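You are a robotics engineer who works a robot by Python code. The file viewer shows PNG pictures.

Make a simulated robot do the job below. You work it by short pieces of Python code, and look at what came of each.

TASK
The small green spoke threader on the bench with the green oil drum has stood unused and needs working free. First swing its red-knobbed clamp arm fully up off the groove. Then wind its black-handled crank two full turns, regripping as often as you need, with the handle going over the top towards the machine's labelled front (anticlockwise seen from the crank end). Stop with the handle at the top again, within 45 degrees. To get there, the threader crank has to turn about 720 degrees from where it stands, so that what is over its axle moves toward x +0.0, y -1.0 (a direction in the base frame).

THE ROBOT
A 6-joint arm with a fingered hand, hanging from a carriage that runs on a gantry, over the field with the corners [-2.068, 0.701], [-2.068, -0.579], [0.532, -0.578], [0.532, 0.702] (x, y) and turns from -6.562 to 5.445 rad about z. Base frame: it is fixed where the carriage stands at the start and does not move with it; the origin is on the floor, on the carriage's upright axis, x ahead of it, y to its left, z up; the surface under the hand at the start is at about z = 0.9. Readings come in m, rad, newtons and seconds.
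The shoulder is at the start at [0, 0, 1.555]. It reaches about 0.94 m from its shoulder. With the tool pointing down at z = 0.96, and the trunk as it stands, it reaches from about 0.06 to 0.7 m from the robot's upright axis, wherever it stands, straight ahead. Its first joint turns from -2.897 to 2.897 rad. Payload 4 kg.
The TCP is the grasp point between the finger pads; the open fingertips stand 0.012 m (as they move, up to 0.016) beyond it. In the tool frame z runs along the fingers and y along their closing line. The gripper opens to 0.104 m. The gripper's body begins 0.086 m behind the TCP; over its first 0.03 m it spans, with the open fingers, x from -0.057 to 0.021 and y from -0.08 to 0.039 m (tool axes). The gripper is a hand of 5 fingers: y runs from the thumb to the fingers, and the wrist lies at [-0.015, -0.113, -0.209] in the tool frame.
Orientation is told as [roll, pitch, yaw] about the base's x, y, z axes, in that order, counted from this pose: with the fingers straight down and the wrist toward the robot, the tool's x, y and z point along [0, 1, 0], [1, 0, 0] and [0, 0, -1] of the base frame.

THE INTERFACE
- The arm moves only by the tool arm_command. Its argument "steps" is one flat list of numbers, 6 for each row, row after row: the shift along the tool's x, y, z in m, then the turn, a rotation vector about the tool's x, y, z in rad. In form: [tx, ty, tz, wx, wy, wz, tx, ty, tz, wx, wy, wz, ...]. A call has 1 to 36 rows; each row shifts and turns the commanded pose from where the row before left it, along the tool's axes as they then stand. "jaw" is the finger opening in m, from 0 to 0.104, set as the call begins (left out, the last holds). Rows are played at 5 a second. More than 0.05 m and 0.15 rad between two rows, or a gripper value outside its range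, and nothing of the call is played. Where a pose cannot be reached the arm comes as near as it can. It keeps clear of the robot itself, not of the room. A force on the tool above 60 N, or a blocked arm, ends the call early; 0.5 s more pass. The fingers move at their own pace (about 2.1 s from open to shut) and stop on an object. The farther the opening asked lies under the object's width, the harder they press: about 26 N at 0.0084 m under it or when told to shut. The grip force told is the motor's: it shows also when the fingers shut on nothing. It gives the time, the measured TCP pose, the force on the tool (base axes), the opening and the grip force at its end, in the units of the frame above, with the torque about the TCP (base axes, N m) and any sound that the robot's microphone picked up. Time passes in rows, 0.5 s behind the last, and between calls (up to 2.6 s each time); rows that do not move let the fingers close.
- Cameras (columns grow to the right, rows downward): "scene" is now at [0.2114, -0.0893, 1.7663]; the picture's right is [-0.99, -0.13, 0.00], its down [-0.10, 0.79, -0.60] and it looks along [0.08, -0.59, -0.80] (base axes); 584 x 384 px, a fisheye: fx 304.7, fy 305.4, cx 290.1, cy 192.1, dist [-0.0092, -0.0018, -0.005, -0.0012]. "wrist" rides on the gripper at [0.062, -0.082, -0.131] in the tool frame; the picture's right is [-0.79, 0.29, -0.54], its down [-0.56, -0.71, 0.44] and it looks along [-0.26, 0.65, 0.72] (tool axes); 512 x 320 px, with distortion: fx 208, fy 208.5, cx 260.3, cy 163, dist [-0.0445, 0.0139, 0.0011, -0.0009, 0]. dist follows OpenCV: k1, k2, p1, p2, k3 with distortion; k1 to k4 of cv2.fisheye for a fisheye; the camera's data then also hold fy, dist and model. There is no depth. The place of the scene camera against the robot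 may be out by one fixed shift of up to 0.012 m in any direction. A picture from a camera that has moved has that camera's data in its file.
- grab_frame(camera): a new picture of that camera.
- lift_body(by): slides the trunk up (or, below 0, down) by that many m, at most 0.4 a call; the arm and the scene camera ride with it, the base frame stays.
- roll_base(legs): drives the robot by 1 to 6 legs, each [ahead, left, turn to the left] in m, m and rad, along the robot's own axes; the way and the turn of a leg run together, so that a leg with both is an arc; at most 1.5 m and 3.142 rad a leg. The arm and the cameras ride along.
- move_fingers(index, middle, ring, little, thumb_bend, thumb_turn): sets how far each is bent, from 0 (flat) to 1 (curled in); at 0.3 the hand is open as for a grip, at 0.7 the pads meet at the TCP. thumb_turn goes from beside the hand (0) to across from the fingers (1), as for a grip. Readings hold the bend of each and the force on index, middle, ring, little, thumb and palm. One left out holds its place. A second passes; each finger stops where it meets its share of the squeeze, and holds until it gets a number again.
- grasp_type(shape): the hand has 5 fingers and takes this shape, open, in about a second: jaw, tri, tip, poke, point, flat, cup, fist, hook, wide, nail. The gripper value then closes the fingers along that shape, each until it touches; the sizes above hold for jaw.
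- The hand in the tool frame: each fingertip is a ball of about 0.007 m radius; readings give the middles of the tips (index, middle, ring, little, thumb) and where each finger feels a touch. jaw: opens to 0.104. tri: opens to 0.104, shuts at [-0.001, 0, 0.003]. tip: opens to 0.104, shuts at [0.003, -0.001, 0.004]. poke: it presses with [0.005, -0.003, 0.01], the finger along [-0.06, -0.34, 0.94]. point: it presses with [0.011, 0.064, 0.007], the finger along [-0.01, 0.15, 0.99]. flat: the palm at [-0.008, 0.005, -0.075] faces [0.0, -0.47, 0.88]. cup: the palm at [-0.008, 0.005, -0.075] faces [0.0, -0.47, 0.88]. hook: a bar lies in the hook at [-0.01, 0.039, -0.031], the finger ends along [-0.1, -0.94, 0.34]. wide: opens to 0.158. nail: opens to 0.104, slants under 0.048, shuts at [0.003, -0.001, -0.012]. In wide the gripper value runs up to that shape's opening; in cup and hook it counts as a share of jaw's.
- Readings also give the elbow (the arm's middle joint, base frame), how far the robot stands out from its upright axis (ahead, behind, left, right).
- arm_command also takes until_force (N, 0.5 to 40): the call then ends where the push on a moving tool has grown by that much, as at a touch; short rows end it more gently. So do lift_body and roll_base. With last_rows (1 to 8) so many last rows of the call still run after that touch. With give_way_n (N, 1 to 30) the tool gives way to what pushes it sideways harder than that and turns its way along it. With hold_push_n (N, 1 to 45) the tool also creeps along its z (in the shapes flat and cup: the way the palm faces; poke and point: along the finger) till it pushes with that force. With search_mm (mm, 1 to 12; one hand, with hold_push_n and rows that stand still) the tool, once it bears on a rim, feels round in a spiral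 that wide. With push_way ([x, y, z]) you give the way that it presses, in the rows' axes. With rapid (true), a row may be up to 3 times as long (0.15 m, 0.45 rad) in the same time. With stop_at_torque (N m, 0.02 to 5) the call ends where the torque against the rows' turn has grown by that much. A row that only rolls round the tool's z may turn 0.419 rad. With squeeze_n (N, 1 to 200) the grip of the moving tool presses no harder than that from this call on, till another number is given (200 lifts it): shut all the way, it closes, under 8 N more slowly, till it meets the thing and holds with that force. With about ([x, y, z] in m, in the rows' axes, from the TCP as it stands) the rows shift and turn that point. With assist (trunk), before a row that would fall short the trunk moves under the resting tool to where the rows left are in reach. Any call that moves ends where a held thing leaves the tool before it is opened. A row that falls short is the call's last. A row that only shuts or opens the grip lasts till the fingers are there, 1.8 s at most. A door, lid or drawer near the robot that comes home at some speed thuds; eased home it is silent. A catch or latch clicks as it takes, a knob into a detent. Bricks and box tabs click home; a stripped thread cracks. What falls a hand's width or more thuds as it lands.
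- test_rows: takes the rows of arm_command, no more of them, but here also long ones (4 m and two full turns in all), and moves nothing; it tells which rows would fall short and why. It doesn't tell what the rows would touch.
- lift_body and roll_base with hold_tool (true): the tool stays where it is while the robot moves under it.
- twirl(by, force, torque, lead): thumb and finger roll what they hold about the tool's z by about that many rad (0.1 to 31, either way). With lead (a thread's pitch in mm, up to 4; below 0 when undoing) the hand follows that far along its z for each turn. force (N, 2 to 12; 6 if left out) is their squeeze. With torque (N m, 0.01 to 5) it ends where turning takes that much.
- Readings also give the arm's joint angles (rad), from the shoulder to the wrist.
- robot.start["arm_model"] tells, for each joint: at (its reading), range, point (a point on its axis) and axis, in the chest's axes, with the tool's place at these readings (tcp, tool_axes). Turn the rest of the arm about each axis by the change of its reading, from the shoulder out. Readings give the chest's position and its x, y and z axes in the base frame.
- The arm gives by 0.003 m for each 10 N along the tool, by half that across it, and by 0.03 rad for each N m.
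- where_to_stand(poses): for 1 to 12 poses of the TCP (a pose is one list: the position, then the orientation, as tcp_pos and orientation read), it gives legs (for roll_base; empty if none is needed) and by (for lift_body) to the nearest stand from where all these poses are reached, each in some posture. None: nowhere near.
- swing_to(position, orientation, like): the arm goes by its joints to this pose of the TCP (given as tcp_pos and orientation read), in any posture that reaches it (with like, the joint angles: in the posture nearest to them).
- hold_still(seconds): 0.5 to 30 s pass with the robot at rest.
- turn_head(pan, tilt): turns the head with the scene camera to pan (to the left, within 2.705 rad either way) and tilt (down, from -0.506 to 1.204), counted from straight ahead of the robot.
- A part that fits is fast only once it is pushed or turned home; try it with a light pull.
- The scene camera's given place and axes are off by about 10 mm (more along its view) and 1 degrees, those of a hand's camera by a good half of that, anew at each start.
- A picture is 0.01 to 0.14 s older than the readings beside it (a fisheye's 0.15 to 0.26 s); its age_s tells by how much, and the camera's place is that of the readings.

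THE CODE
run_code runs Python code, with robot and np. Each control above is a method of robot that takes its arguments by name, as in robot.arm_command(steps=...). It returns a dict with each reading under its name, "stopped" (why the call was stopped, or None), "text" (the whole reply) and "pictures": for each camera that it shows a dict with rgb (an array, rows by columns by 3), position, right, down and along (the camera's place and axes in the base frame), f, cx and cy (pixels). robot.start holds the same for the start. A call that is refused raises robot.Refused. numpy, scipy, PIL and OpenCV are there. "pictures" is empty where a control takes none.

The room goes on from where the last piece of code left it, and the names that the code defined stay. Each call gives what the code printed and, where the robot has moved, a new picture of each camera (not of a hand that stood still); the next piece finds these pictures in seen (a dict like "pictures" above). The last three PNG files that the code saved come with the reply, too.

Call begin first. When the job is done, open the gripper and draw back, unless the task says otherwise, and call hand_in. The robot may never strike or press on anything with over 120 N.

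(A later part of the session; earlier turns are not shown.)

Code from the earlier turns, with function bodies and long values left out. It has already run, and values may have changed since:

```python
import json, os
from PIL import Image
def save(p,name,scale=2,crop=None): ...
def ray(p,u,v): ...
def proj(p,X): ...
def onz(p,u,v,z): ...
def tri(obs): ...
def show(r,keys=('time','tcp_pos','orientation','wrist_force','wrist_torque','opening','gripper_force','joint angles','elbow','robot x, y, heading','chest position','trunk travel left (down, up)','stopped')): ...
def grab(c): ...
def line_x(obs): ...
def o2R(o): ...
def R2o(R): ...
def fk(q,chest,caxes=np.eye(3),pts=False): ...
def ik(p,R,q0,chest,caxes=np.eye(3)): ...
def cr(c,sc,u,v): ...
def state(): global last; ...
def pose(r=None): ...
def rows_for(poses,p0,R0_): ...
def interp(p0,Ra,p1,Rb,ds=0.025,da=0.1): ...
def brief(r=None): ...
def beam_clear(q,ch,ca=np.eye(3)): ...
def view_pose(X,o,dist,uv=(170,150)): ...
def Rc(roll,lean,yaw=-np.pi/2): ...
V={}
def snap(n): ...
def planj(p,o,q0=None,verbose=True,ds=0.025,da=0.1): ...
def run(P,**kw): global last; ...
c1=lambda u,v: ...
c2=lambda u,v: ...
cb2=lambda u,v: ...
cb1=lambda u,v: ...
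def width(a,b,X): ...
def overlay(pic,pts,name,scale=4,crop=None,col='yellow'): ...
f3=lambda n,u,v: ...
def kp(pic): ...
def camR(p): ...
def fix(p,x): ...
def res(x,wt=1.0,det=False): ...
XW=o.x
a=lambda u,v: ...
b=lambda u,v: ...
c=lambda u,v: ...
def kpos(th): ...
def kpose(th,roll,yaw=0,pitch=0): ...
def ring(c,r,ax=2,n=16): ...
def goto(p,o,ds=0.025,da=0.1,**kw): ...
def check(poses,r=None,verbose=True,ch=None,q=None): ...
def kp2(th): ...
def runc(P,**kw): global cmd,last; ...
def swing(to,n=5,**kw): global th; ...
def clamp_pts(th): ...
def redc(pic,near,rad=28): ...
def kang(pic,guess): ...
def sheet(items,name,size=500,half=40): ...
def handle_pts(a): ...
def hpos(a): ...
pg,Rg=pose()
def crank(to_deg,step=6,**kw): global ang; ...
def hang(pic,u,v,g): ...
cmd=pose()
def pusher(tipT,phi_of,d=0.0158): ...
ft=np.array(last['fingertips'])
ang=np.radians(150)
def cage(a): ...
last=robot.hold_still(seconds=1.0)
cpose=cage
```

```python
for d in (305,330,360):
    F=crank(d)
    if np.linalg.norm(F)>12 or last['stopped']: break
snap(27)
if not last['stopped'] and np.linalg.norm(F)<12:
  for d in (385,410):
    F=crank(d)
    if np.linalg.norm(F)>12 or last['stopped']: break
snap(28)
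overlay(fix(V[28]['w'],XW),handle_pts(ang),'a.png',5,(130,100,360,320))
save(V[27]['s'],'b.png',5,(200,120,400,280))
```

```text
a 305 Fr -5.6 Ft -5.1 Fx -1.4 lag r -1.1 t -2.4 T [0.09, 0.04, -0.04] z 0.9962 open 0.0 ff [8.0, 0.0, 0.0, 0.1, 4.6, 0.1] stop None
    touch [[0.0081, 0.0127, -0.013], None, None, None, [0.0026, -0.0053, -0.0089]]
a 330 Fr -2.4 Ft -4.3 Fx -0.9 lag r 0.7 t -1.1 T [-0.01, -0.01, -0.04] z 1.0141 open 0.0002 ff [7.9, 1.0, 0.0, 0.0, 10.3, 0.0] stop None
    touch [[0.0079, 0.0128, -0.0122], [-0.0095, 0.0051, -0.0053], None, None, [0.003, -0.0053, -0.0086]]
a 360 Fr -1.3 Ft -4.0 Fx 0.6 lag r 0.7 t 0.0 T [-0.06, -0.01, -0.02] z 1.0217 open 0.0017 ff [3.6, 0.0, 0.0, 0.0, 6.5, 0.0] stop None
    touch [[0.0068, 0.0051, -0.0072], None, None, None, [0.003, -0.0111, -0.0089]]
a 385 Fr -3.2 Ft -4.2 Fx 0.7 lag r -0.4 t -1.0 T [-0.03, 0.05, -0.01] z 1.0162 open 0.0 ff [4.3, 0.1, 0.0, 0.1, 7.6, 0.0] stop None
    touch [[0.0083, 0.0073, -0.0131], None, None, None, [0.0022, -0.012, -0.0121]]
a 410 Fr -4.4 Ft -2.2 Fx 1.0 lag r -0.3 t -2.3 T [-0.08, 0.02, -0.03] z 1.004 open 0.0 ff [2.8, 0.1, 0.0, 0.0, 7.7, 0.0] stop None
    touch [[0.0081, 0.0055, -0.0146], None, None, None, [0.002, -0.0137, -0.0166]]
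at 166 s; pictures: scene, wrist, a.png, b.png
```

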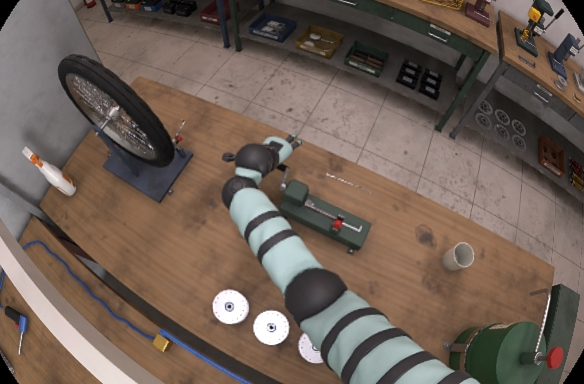

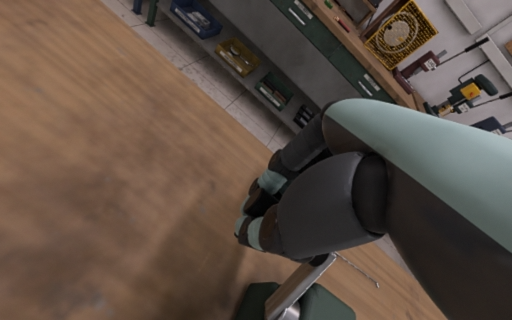

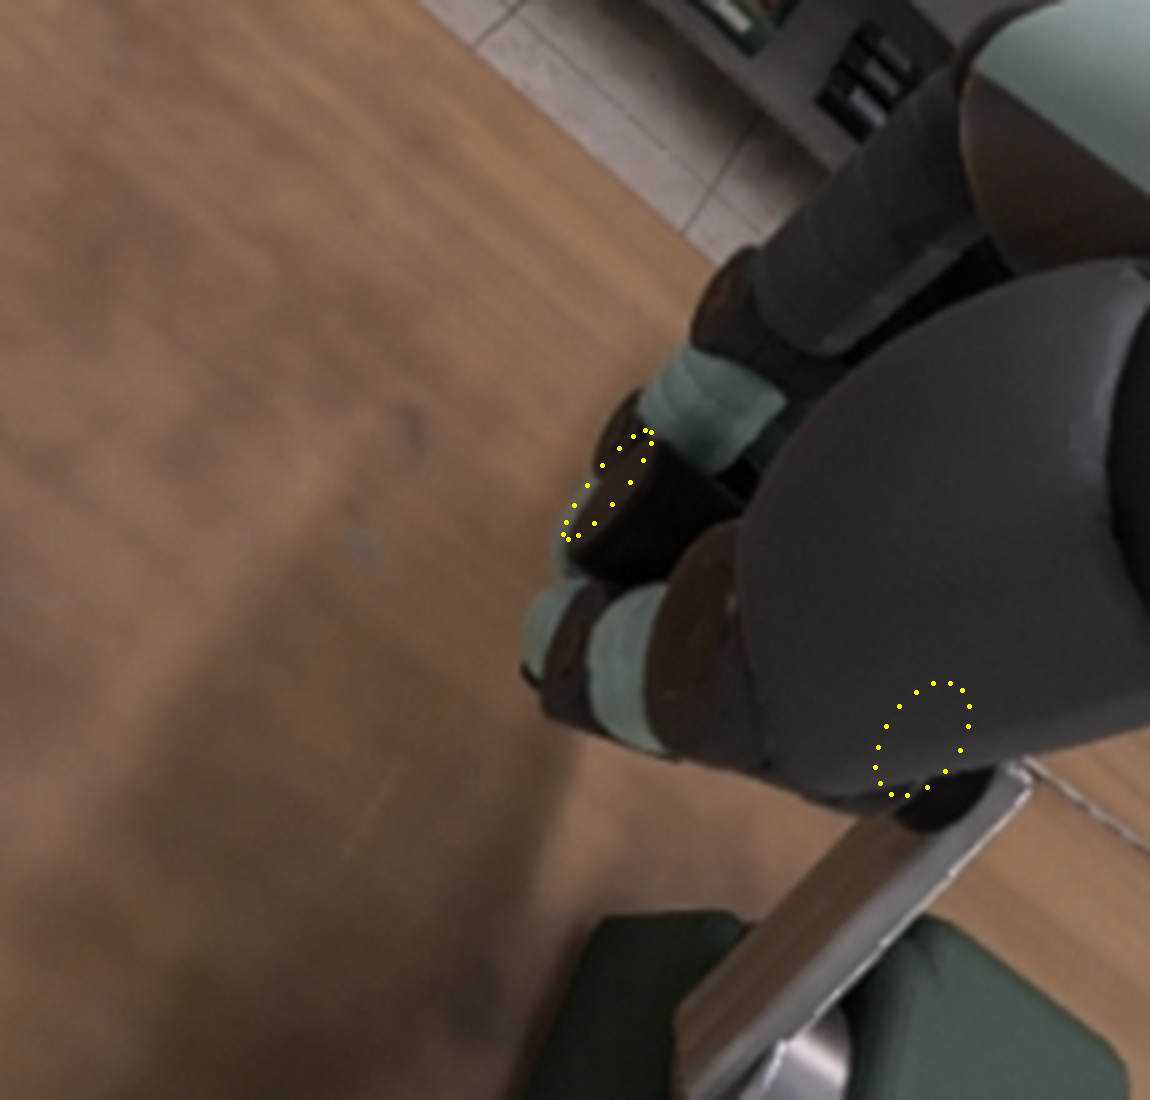

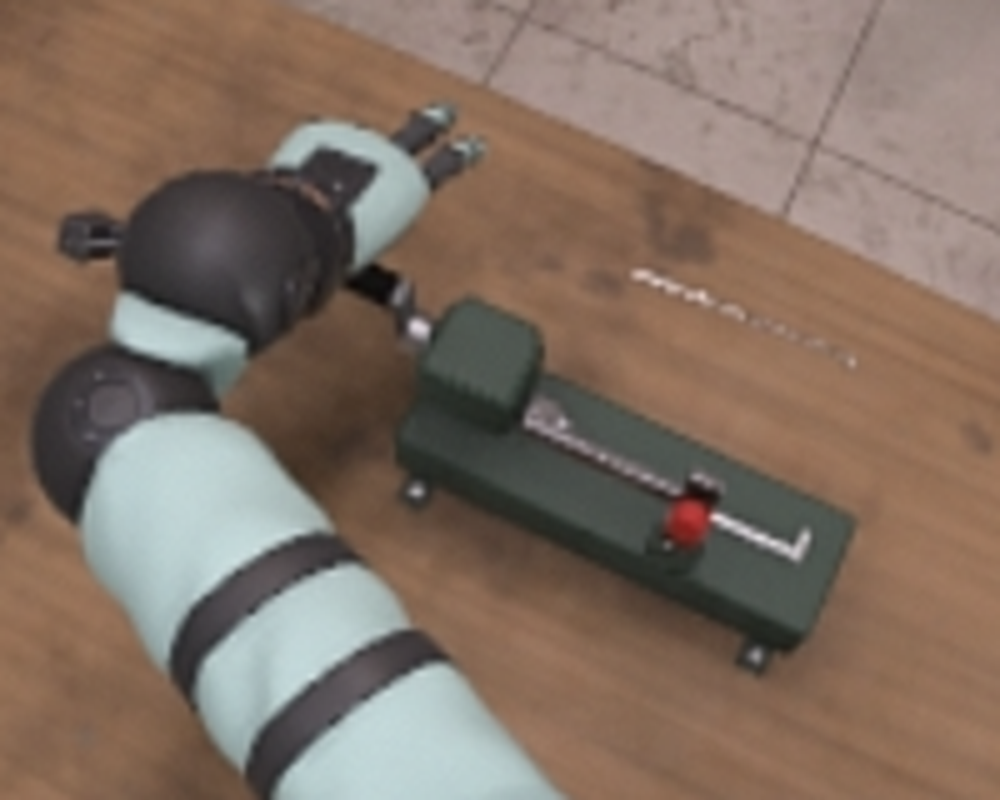

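```python
last=robot.move_fingers(index=0.5,middle=0.5,thumb_bend=0.58); last=robot.hold_still(seconds=1.5); brief(); print(last['bend'],last['fingertips'])
snap(29)
ft=np.array(last['fingertips'])
cpose=pusher(ft[4],lambda a:min((a%(2*np.pi))-np.pi-np.radians(15),np.radians(-98)),d=0.0175)
ang=np.radians(405)
tp=cpose(ang,0.004)[0]; mid=np.array([cmd[0][0],cmd[0][1],tp[2]])
print(cmd[0],mid,tp)
runc(interp(*cmd,mid,Rg,ds=0.006)+interp(mid,Rg,tp,Rg,ds=0.005)+[cpose(ang)]); brief()
for d in (425,450,475,495):
    F=crank(d); print('    thumb',last['fingertips'][4])
    if np.linalg.norm(F)>12 or last['stopped']: break
snap(30)
ims=[]
for n,a_ in ((29,np.radians(405)),(30,ang)):
    overlay(fix(V[n]['w'],XW),handle_pts(a_),'_t.png',4,(160,130,360,320));ims.append(np.array(Image.open('_t.png')))
os.remove('_t.png');Image.fromarray(np.hstack(ims)).save('a.png')
```

```text
t 169.6 p [0.9977, -0.9976, 1.002] o [-0.001, -0.003, -1.449] F [-0.4, 0.4, -0.6] T [0.03, 0.01, 0.0] open 0.0426 grip 0.0 ff [0.0, 0.0, 0.0, 0.0, 0.1, 0.0] stop None
[0.5, 0.5, 0.0, 0.0, 0.57, 1.0] [[0.0077, 0.0328, 0.004], [-0.0099, 0.0331, 0.0036], [-0.0348, 0.0966, -0.0245], [-0.0594, 0.0752, -0.0357], [0.0003, -0.0248, 0.003]]
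[ 0.9975 -0.9968  1.0024] [ 0.9975 -0.9968  1.0315] [ 0.9975 -1.0008  1.0315]
t 171.5 p [0.9977, -1.0034, 1.0291] o [0.0, 0.0, -1.449] F [0.7, 1.8, 1.3] T [0.05, -0.02, -0.02] open 0.0458 grip 1.4 ff [0.0, 0.1, 0.1, 0.1, 1.8, 0.0] stop None
    touch: [-, -, -, -, [-0.0009, -0.0214, 0.0048]]
a 425 Fr -3.7 Ft -1.5 Fx 0.1 lag r -2.0 t 0.5 T [0.02, 0.01, -0.02] z 1.0181 open 0.046 ff [0.1, 0.0, 0.1, 0.0, 3.5, 0.1] stop None
    touch [None, None, None, None, [-0.0008, -0.0221, 0.0059]]
    thumb [0.0003, -0.0275, 0.0033]
a 450 Fr -1.5 Ft -1.6 Fx -0.9 lag r 0.0 t 0.5 T [0.09, -0.02, -0.02] z 1.0004 open 0.0383 ff [0.0, 0.0, 0.1, 0.0, 2.4, 0.1] stop None
    touch [None, None, None, None, [0.0033, -0.023, 0.0118]]
    thumb [0.0008, -0.0197, 0.0034]
a 475 Fr 0.5 Ft -2.3 Fx -1.2 lag r 1.1 t -0.5 T [-0.01, 0.03, 0.0] z 0.9794 open 0.0336 ff [0.0, 0.1, 0.0, 0.0, 2.0, 0.0] stop None
    touch [None, None, None, None, [0.0047, -0.018, 0.0125]]
    thumb [0.0013, -0.0145, 0.0025]
a 495 Fr 0.8 Ft -3.3 Fx -1.0 lag r 2.5 t -0.7 T [0.01, 0.01, 0.0] z 0.9633 open 0.0325 ff [0.0, 0.1, 0.0, 0.1, 2.7, 0.0] stop None
    touch [None, None, None, None, [0.0039, -0.0196, 0.009]]
    thumb [0.0006, -0.0136, 0.0023]
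at 177 s; pictures: scene, wrist, a.png
```

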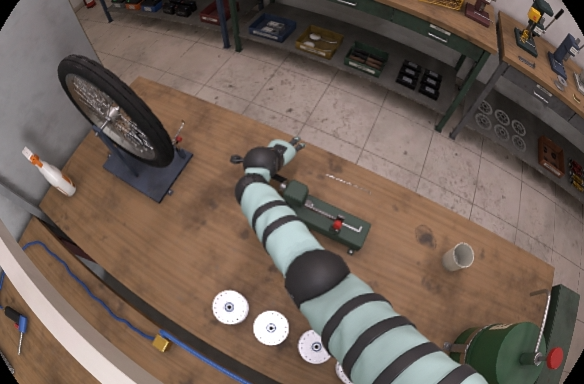

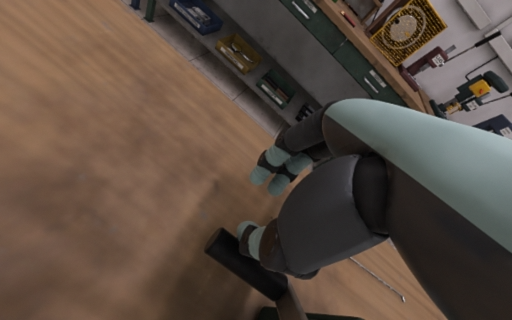

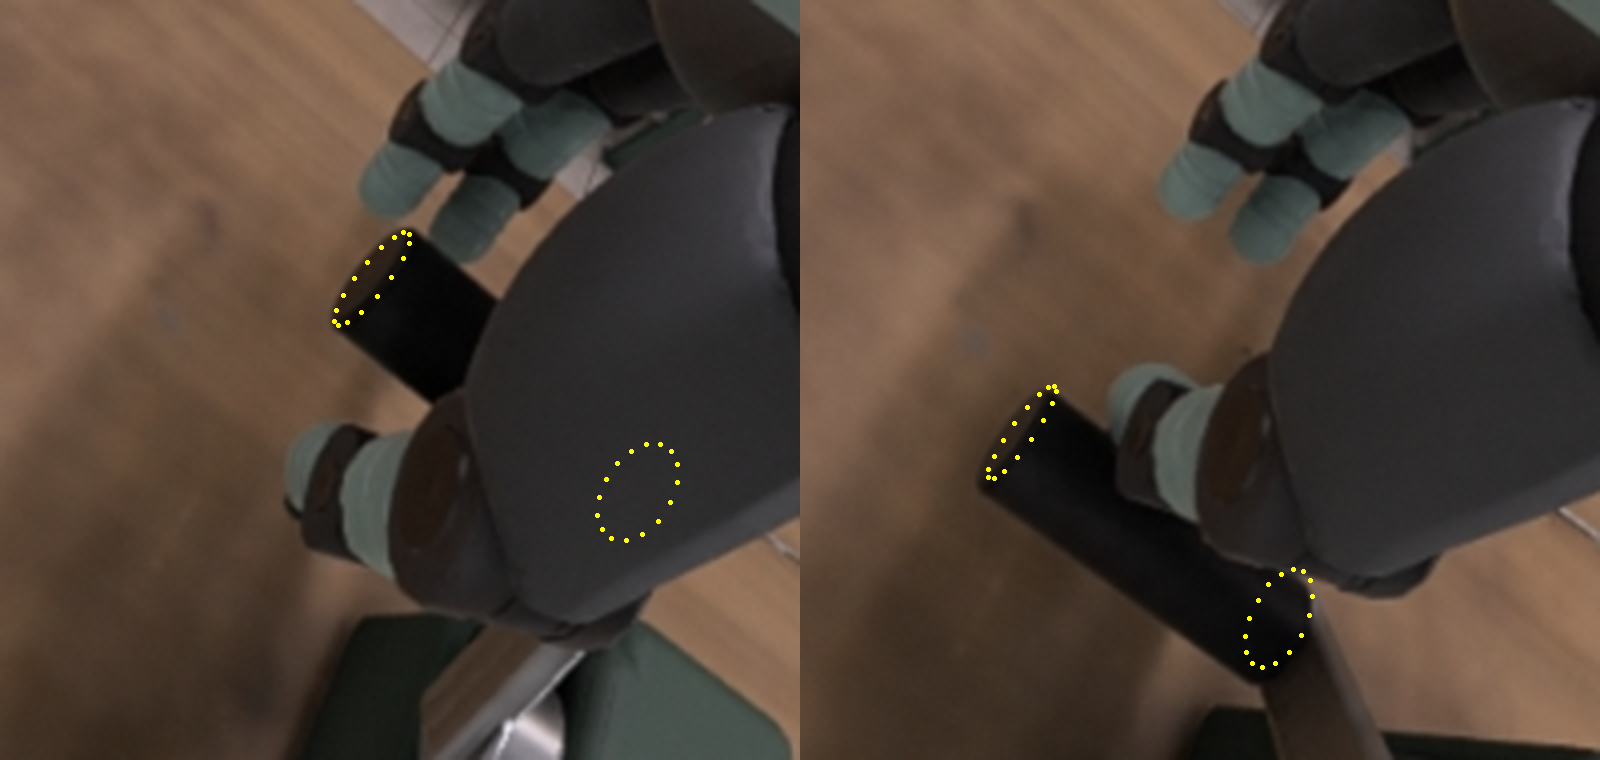

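```python
runc(interp(*cmd,cmd[0]+[0,0,0.010],Rg,ds=0.006))
last=robot.move_fingers(index=0.59,middle=0.59,thumb_bend=0.5); last=robot.hold_still(seconds=1.5); brief(); print(last['bend'],last['fingertips'])
ft=np.array(last['fingertips'])
cpose=pusher(ft[:2].mean(0),lambda a:min((a%(2*np.pi))-np.pi-np.radians(5),np.radians(8)))
ang=np.radians(497)
tp=cpose(ang,0.004)[0]; mid=np.array([tp[0],tp[1],cmd[0][2]])
print(cmd[0],mid,tp)
runc(interp(*cmd,mid,Rg,ds=0.008)+interp(mid,Rg,tp,Rg,ds=0.005)+[cpose(ang)]); brief()
for d in (520,545,570,592):
    F=crank(d); print('    index',last['fingertips'][0])
    if np.linalg.norm(F)>12 or last['stopped']: break
snap(31)
overlay(fix(V[31]['w'],XW),handle_pts(ang),'a.png',5,(130,100,360,320))
```

```text
t 180.0 p [0.9975, -1.0181, 0.9736] o [0.0, -0.002, -1.449] F [0.3, -0.9, -1.0] T [0.0, 0.0, 0.0] open 0.0413 grip 0.0 ff [0.0, 0.1, 0.0, 0.0, 0.0, 0.0] stop None
[0.58, 0.59, 0.0, 0.0, 0.51, 1.0] [[0.0071, 0.0225, 0.0036], [-0.0109, 0.0217, 0.0042], [-0.0348, 0.0966, -0.0245], [-0.0594, 0.0752, -0.0357], [-0.0024, -0.0342, 0.0025]]
[ 0.9975 -1.0169  0.9746] [ 0.9975 -0.9848  0.9746] [ 0.9975 -0.9848  0.9616]
t 182.3 p [0.9975, -0.9828, 0.9599] o [0.0, -0.004, -1.448] F [1.1, -0.5, 0.8] T [-0.03, 0.0, -0.03] open 0.0419 grip 0.5 ff [1.6, 0.1, 0.1, 0.0, 0.0, 0.0] stop None
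    touch: [[0.0079, 0.0161, 0.0065], -, -, -, -]
a 520 Fr -0.6 Ft -0.4 Fx -0.1 lag r 0.5 t -0.8 T [-0.02, 0.0, -0.02] z 0.9425 open 0.0428 ff [0.7, 0.4, 0.1, 0.0, 0.1, 0.1] stop None
    touch [[0.008, 0.0165, 0.0052], [-0.0085, 0.015, 0.0052], None, None, None]
    index [0.0084, 0.0224, 0.0042]
a 545 Fr 1.1 Ft -3.4 Fx 0.2 lag r 0.1 t -1.2 T [0.03, 0.02, -0.03] z 0.9329 open 0.0438 ff [2.7, 0.6, 0.0, 0.1, 0.0, 0.0] stop None
    touch [[0.0081, 0.0204, 0.0017], [-0.0092, 0.0183, 0.0022], None, None, None]
    index [0.008, 0.0254, 0.004]
a 570 Fr 1.9 Ft -3.3 Fx 0.2 lag r 0.4 t -1.8 T [0.04, 0.0, 0.03] z 0.9364 open 0.0394 ff [2.6, 1.3, 0.1, 0.0, 0.0, 0.2] stop None
    touch [[0.0084, 0.0176, -0.0009], [-0.0089, 0.0148, 0.0003], None, None, None]
    index [0.0068, 0.0196, 0.0036]
a 592 Fr 0.1 Ft -3.1 Fx 1.2 lag r 0.4 t -2.8 T [0.02, -0.01, 0.0] z 0.9482 open 0.0384 ff [2.3, 0.7, 0.1, 0.0, 0.1, 0.1] stop None
    touch [[0.0084, 0.0159, -0.002], [-0.0094, 0.0136, -0.0012], None, None, None]
    index [0.0075, 0.0191, 0.0028]
at 188 s; pictures: scene, wrist, a.png
```

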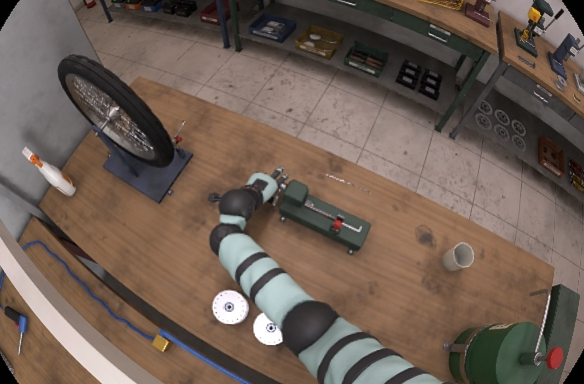

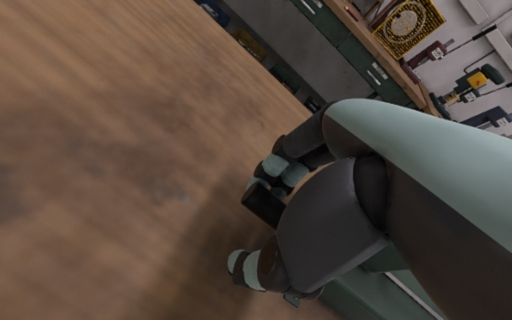

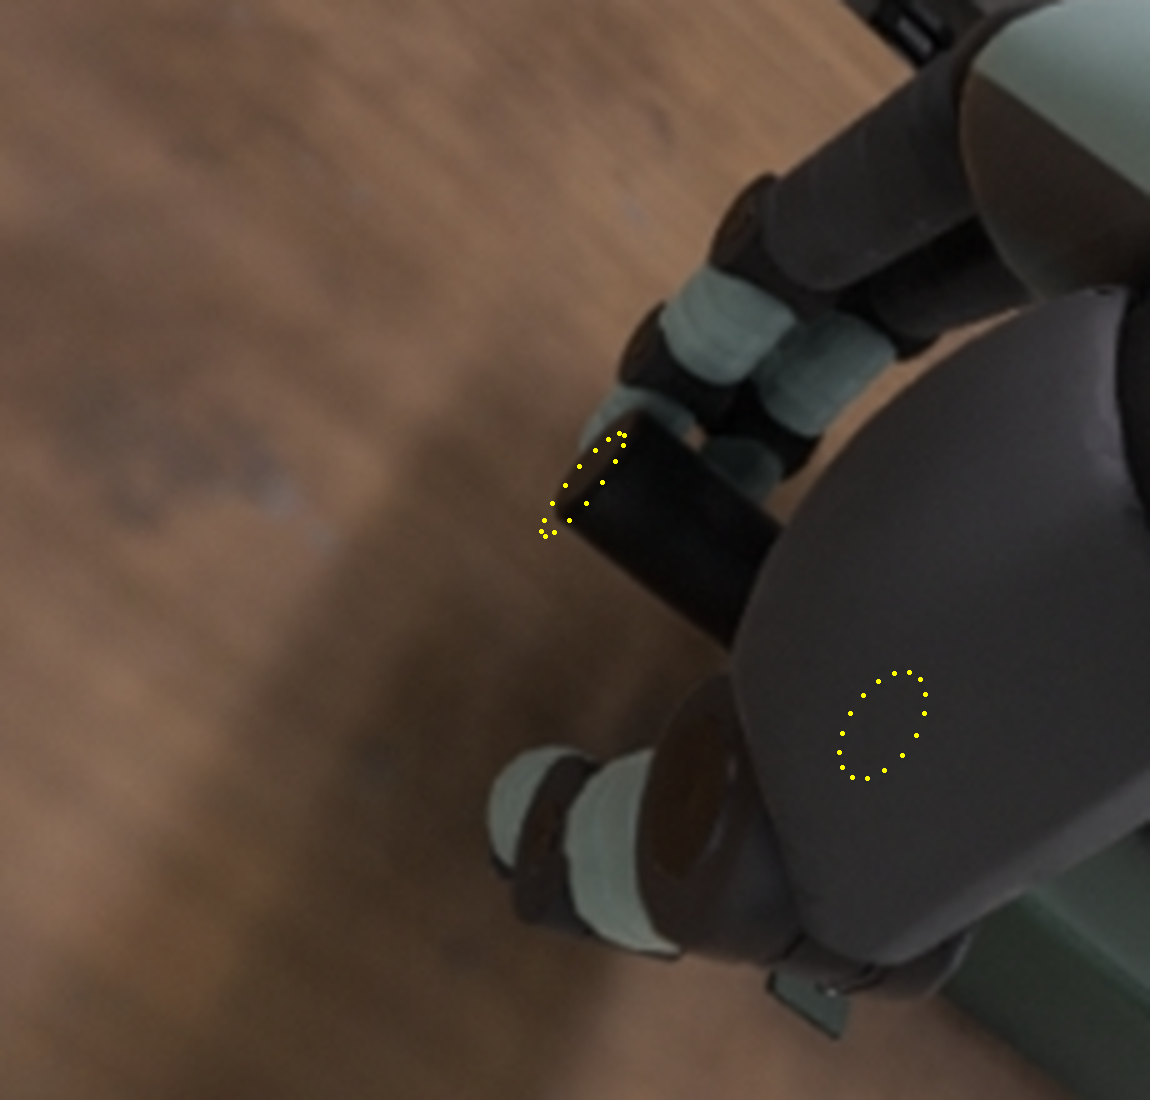

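```python
ang=np.radians(591)
runc(interp(*cmd,cage(ang)[0]+[0,0,0.011],Rg,ds=0.005)+interp(cage(ang)[0]+[0,0,0.011],Rg,*cage(ang),ds=0.005)); brief()
last=robot.move_fingers(index=0.71,middle=0.71,thumb_bend=0.71); last=robot.hold_still(seconds=1.0); brief(); print(last['bend'],last['fingertips'],pose()[0]-cmd[0])
cpose=cage
for d in (615,640,665,690,710,726):
    F=crank(d)
    if np.linalg.norm(F)>12 or last['stopped']: break
snap(32)
overlay(fix(V[32]['w'],XW),handle_pts(0),'a.png',5,(130,100,360,320))
```

```text
t 189.2 p [0.9976, -0.9172, 0.9354] o [0.0, -0.002, -1.447] F [1.3, -0.8, 0.9] T [0.0, 0.01, 0.02] open 0.0412 grip 0.1 ff [0.0, 0.0, 0.0, 0.2, 0.0, 0.0] stop None
t 191.5 p [0.9974, -0.9166, 0.936] o [-0.003, -0.001, -1.447] F [0.2, 1.5, 0.2] T [-0.06, 0.05, 0.07] open 0.0 grip 1.1 ff [0.1, 0.0, 0.0, 0.9, 1.3, 0.1] stop None
    touch: [-, -, -, [-0.056, 0.0435, -0.057], [0.0022, -0.0089, -0.0185]]
[0.7, 0.71, 0.0, 0.0, 0.73, 1.0] [[0.0058, 0.0075, 0.0026], [-0.0105, 0.0052, 0.0022], [-0.0348, 0.0966, -0.0245], [-0.0597, 0.079, -0.042], [0.0032, -0.0046, 0.0025]] [-0.0001 -0.     -0.0003]
a 615 Fr -2.1 Ft -3.6 Fx -0.1 lag r -1.0 t -2.5 T [0.11, 0.05, -0.02] z 0.9534 open 0.0 ff [4.3, 0.0, 0.1, 0.1, 0.2, 0.0] stop stopped in row 4: the held thing left the tool; the commanded pose is now the measured one
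    touch [[0.0084, 0.0109, -0.0147], None, None, None, None]
at 193 s; pictures: scene, wrist, a.png
```

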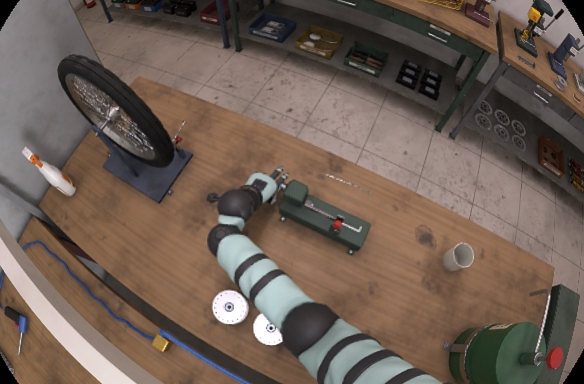

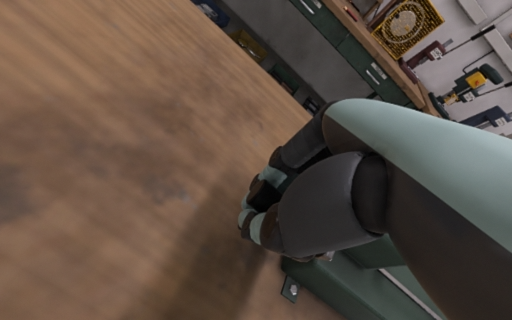

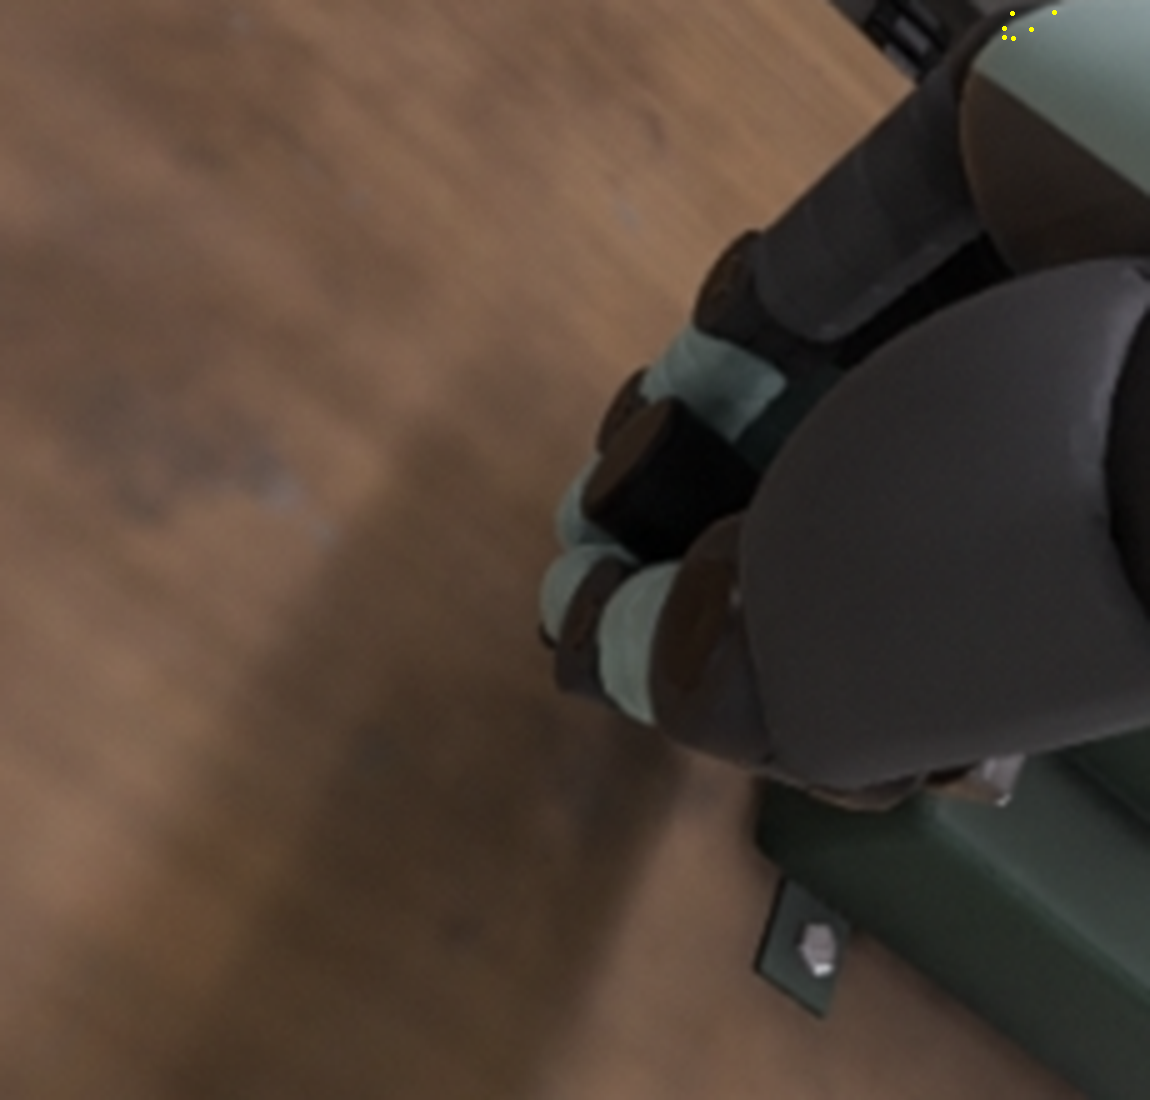

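```python
state(); cmd=pose(); ang=np.radians(613)
for d in (635,660,685,708,727):
    F=crank(d)
    if np.linalg.norm(F)>12 or last['stopped']: break
snap(33)
overlay(fix(V[33]['w'],XW),handle_pts(ang),'a.png',5,(130,100,360,320))
```

```text
a 635 Fr -5.8 Ft -3.6 Fx 1.5 lag r -0.5 t -0.7 T [0.18, 0.09, -0.03] z 0.9728 open 0.0 ff [7.5, 0.0, 0.0, 0.0, 0.1, 0.0] stop None
    touch [[0.0071, 0.0139, -0.0181], None, None, None, None]
a 660 Fr -5.0 Ft -3.5 Fx 0.5 lag r -0.4 t -2.0 T [0.09, 0.03, 0.0] z 0.9931 open 0.001 ff [5.8, 0.9, 0.1, 0.0, 2.9, 0.0] stop None
    touch [[0.008, 0.0136, -0.0123], [-0.0098, 0.0061, -0.0048], None, None, [0.0021, -0.0056, -0.0076]]
a 685 Fr -4.2 Ft -4.1 Fx -1.8 lag r -0.3 t -2.5 T [0.12, 0.0, -0.05] z 1.0099 open 0.0 ff [6.2, 0.6, 0.1, 0.0, 6.2, 0.1] stop None
    touch [[0.0082, 0.015, -0.014], [-0.0096, 0.0092, -0.0082], None, None, [0.0037, -0.0031, -0.0082]]
a 708 Fr -7.0 Ft -1.2 Fx 1.5 lag r 1.4 t -0.3 T [0.02, 0.04, -0.04] z 1.0212 open 0.0033 ff [4.5, 0.9, 0.1, 0.0, 3.1, 0.0] stop None
    touch [[0.0071, 0.0097, -0.0072], [-0.0097, 0.0042, -0.0029], None, None, [0.002, -0.0079, -0.0059]]
a 727 Fr -5.9 Ft -3.6 Fx 0.2 lag r -1.0 t -3.0 T [0.04, 0.01, -0.02] z 1.02 open 0.0001 ff [6.1, 1.5, 0.1, 0.0, 9.5, 0.0] stop None
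    touch [[0.0086, 0.0125, -0.0117], [-0.0101, 0.0066, -0.0062], None, None, [0.0041, -0.0049, -0.009]]
at 200 s; pictures: scene, wrist, a.png
```

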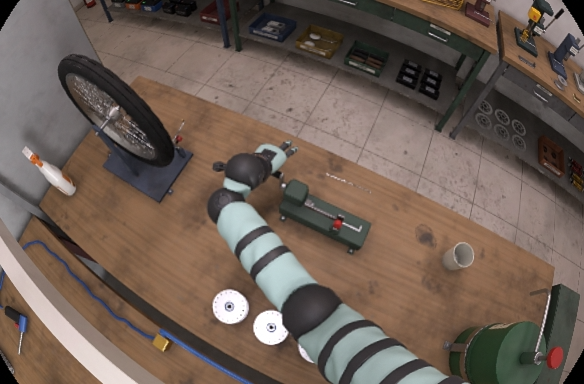

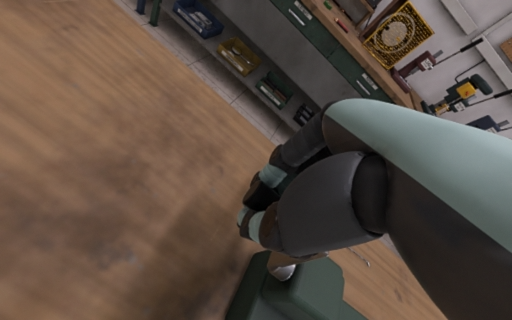

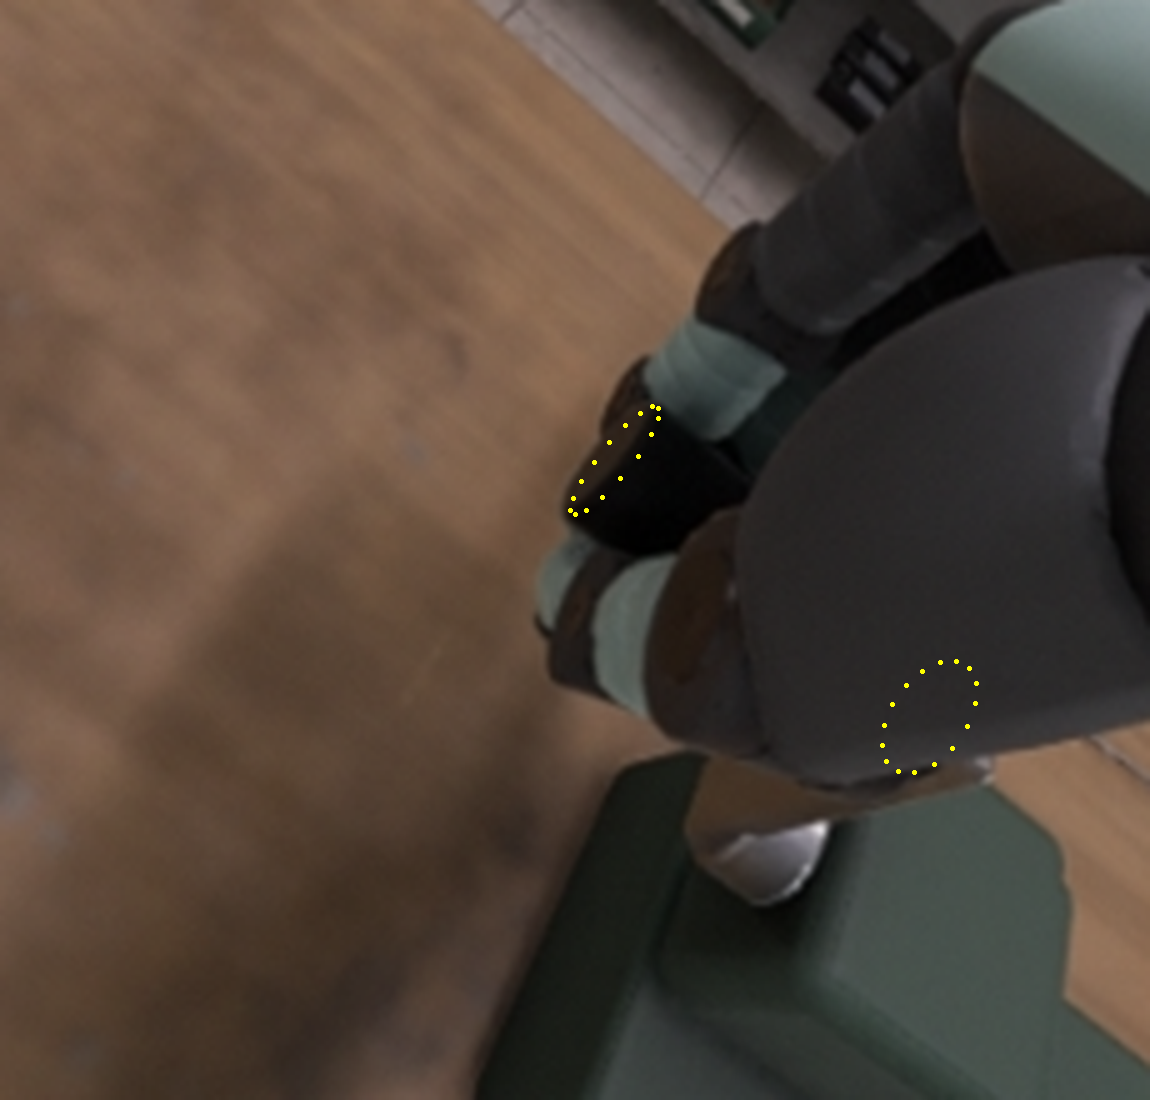

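```python
last=robot.move_fingers(index=0.48,middle=0.48,thumb_bend=0.48); last=robot.hold_still(seconds=2); brief(); print(last['bend'],last['fingertips'])
goto(pose()[0]+[0,0,0.06],Rg,ds=0.01,until_force=4); brief()
last=robot.lift_body(by=0.07); brief()
robot.grasp_type(shape='jaw'); last=robot.arm_command(steps=[0]*6*8,jaw=0.104,squeeze_n=200); brief(); print(last['bend'])
P=planj((0.78,-0.985,1.13),(0.0,0.1,-1.1)); print(np.array([x[0] for x in P]).min(0))
assert min(x[0][2] for x in P)>1.115
run(P); last=robot.hold_still(seconds=2); show(last)
snap(34); w=fix(V[34]['w'],XW)
print('clamp',kang(w,73))
overlay(w,np.vstack([handle_pts(0),clamp_pts(np.radians(73))]),'a.png',4,(0,0,300,320))
save(V[34]['s'],'b.png',2.5)
```

```text
t 203.4 p [0.9965, -0.9615, 1.0204] o [0.001, -0.002, -1.449] F [-0.4, -0.1, -0.2] T [0.01, -0.02, -0.01] open 0.0571 grip 0.1 ff [0.0, 0.1, 0.1, 0.1, 0.0, 0.0] stop None
[0.48, 0.48, 0.0, 0.0, 0.57, 1.0] [[0.0089, 0.035, 0.0037], [-0.0099, 0.0362, 0.0036], [-0.0348, 0.0966, -0.0245], [-0.0594, 0.0759, -0.0382], [-0.0012, -0.0378, 0.0035]]
t 206.1 p [0.9955, -0.9606, 1.0813] o [-0.002, 0.006, -1.438] F [0.2, -0.3, -0.1] T [-0.01, 0.0, 0.03] open 0.057 grip 0.0 ff [0.0, 0.0, 0.0, 0.1, 0.0, 0.0] stop None
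t 207.6 p [0.9964, -0.9611, 1.1514] o [-0.002, 0.006, -1.44] F [0.2, -0.2, 0.2] T [-0.03, 0.01, -0.01] open 0.057 grip 0.0 ff [0.0, 0.0, 0.0, 0.0, 0.0, 0.1] stop None
t 210.3 p [0.9958, -0.9612, 1.1504] o [-0.002, 0.006, -1.44] F [0.5, 0.5, 1.1] T [-0.01, 0.01, -0.01] open 0.0955 grip 0.0 ff [0.0, 0.0, 0.0, 0.1, 0.1, 0.0] stop None
[0.31, 0.3, 0.3, 0.31, 0.35, 0.98]
n 11 qb [ 0.95  0.11  0.    1.85  0.46 -1.4  -0.33] beam 0.13 lo [ 0.78   -1.004   1.1284] hi [ 0.9973 -0.9613  1.1519]
[ 0.78   -1.004   1.1284]
time : 215.2
tcp_pos : [0.7789, -0.9831, 1.1313]
orientation : [0.001, 0.096, -1.103]
wrist_force : [1.0, 0.1, 0.7]
wrist_torque : [-0.03, 0.02, 0.01]
opening : 0.0955
gripper_force : 0.2
joint angles : [0.941, 0.106, 0.0, 1.857, 0.504, -1.398, -0.361]
elbow : [0.5749, -0.6362, 1.2614]
robot x, y, heading : [0.5256, -0.5752, -0.007]
chest position : [0.5299, -0.575, 1.6341]
trunk travel left (down, up) : [-0.586, 0.012]
stopped : None
clamp (np.float64(74.1), np.int64(518), array([0.3135, 0.4891]))
at 215 s; pictures: scene, wrist, a.png, b.png
```

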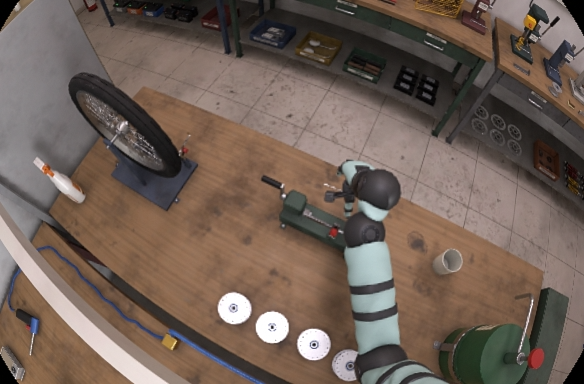

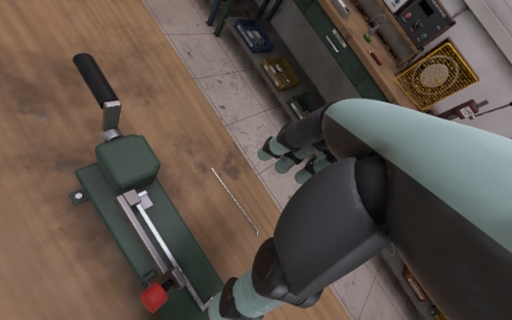

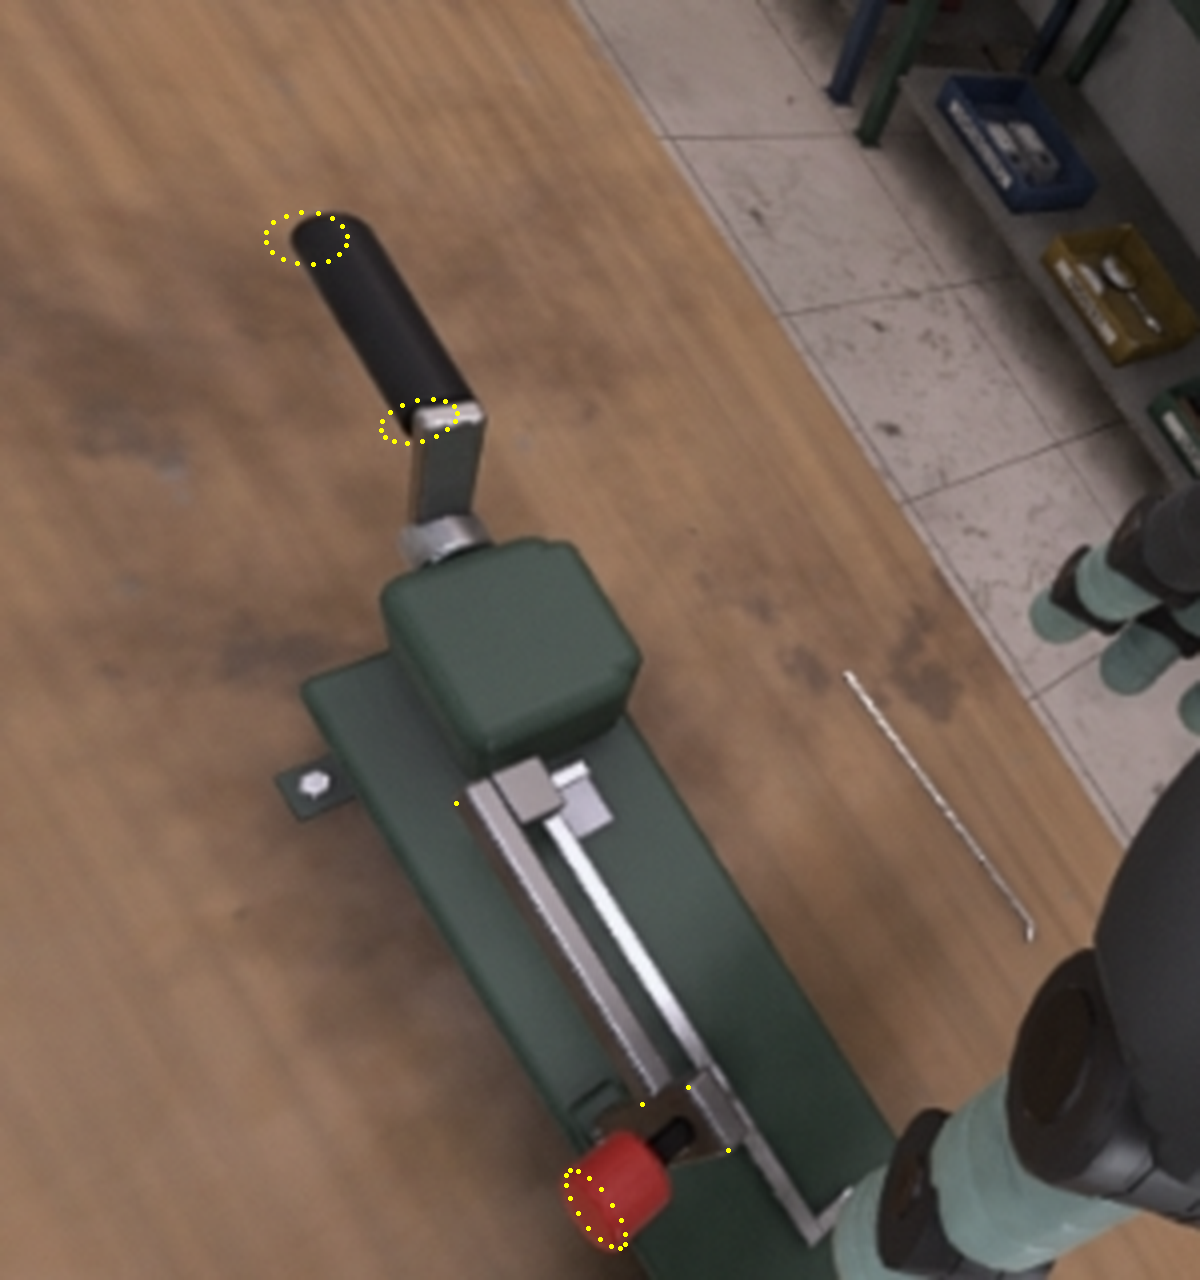

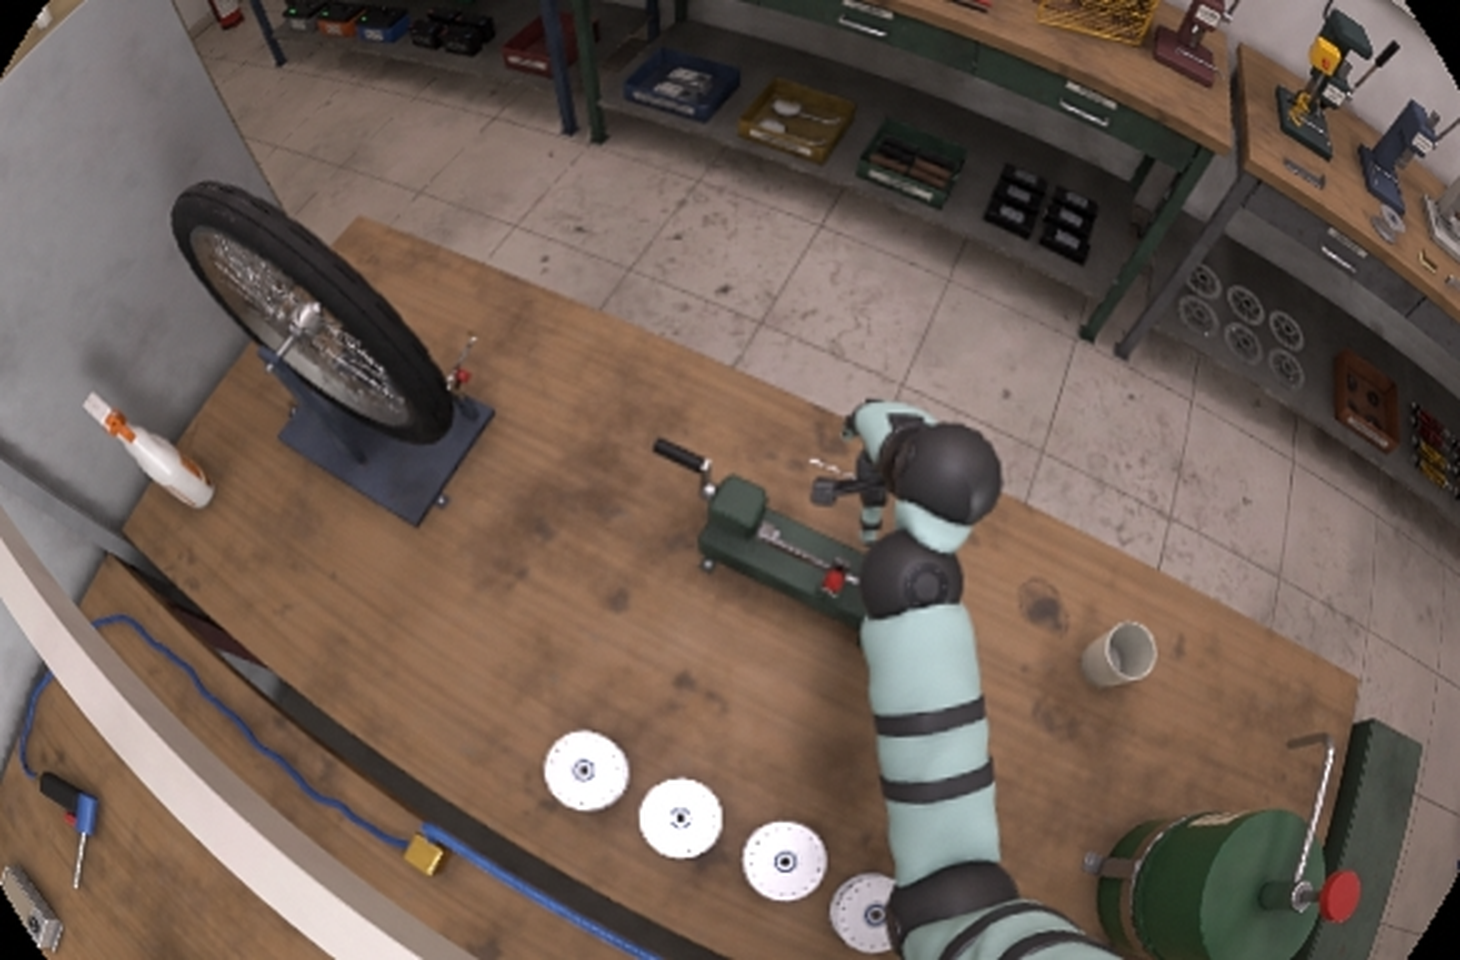

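```python
print(hang(w,*cr((0,0),4,332,238),720))
P=planj((0.84,-1.15,1.29),(0,0,-0.1)); print(np.array([x[0] for x in P]).min(0))
assert min(x[0][2] for x in P)>1.12
run(P); last=robot.hold_still(seconds=3); show(last)
snap(35); w=fix(V[35]['w'],XW)
save(V[35]['s'],'a.png',2.5)
overlay(w,np.vstack([handle_pts(np.radians(5)),clamp_pts(np.radians(73))]),'b.png',5,(0,80,220,320))
```

```text
(np.float64(726.0), array([0.0707, 0.0658]))
Traceback (most recent call last):
  File "code53", line 3, in <module>
    P=planj((0.84,-1.15,1.29),(0,0,-0.1)); print(np.array([x[0] for x in P]).min(0))
  File "code12", line 10, in planj
    assert e<1e-3,('unreachable',e,qb)
           ^^^^^^
AssertionError: ('unreachable', np.float64(0.003556178747971392), array([ 1.3683,  1.1075,  0.    ,  0.6038, -1.4661, -0.9544,  0.2397]))
at 215 s; pictures: none, as the robot has not moved
```

```python
P=planj((0.87,-1.15,1.28),(0,0,-0.1)); print(np.array([x[0] for x in P]).min(0))
assert min(x[0][2] for x in P)>1.12
run(P); last=robot.hold_still(seconds=3); show(last)
snap(35); w=fix(V[35]['w'],XW)
save(V[35]['s'],'a.png',2.5)
overlay(w,np.vstack([handle_pts(np.radians(5)),clamp_pts(np.radians(73))]),'b.png',5,(0,80,220,320))
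```

```text
n 20 qb [ 1.32  1.1   0.    0.58 -1.37 -0.96  0.18] beam 0.129 lo [ 0.7786 -1.1717  1.1307] hi [ 0.8886 -0.9826  1.28  ]
[ 0.7894 -1.1717  1.1327]
time : 224.9
tcp_pos : [0.8706, -1.1511, 1.2793]
orientation : [0.001, 0.006, -0.102]
wrist_force : [0.6, 0.6, -0.2]
wrist_torque : [0.02, 0.01, 0.0]
opening : 0.0955
gripper_force : 0.1
joint angles : [1.314, 1.108, 0.0, 0.567, -1.356, -0.96, 0.171]
elbow : [0.6209, -0.915, 1.5011]
robot x, y, heading : [0.5256, -0.5752, -0.007]
chest position : [0.5299, -0.575, 1.634]
trunk travel left (down, up) : [-0.586, 0.012]
stopped : None
at 225 s; pictures: scene, wrist, a.png, b.png
```

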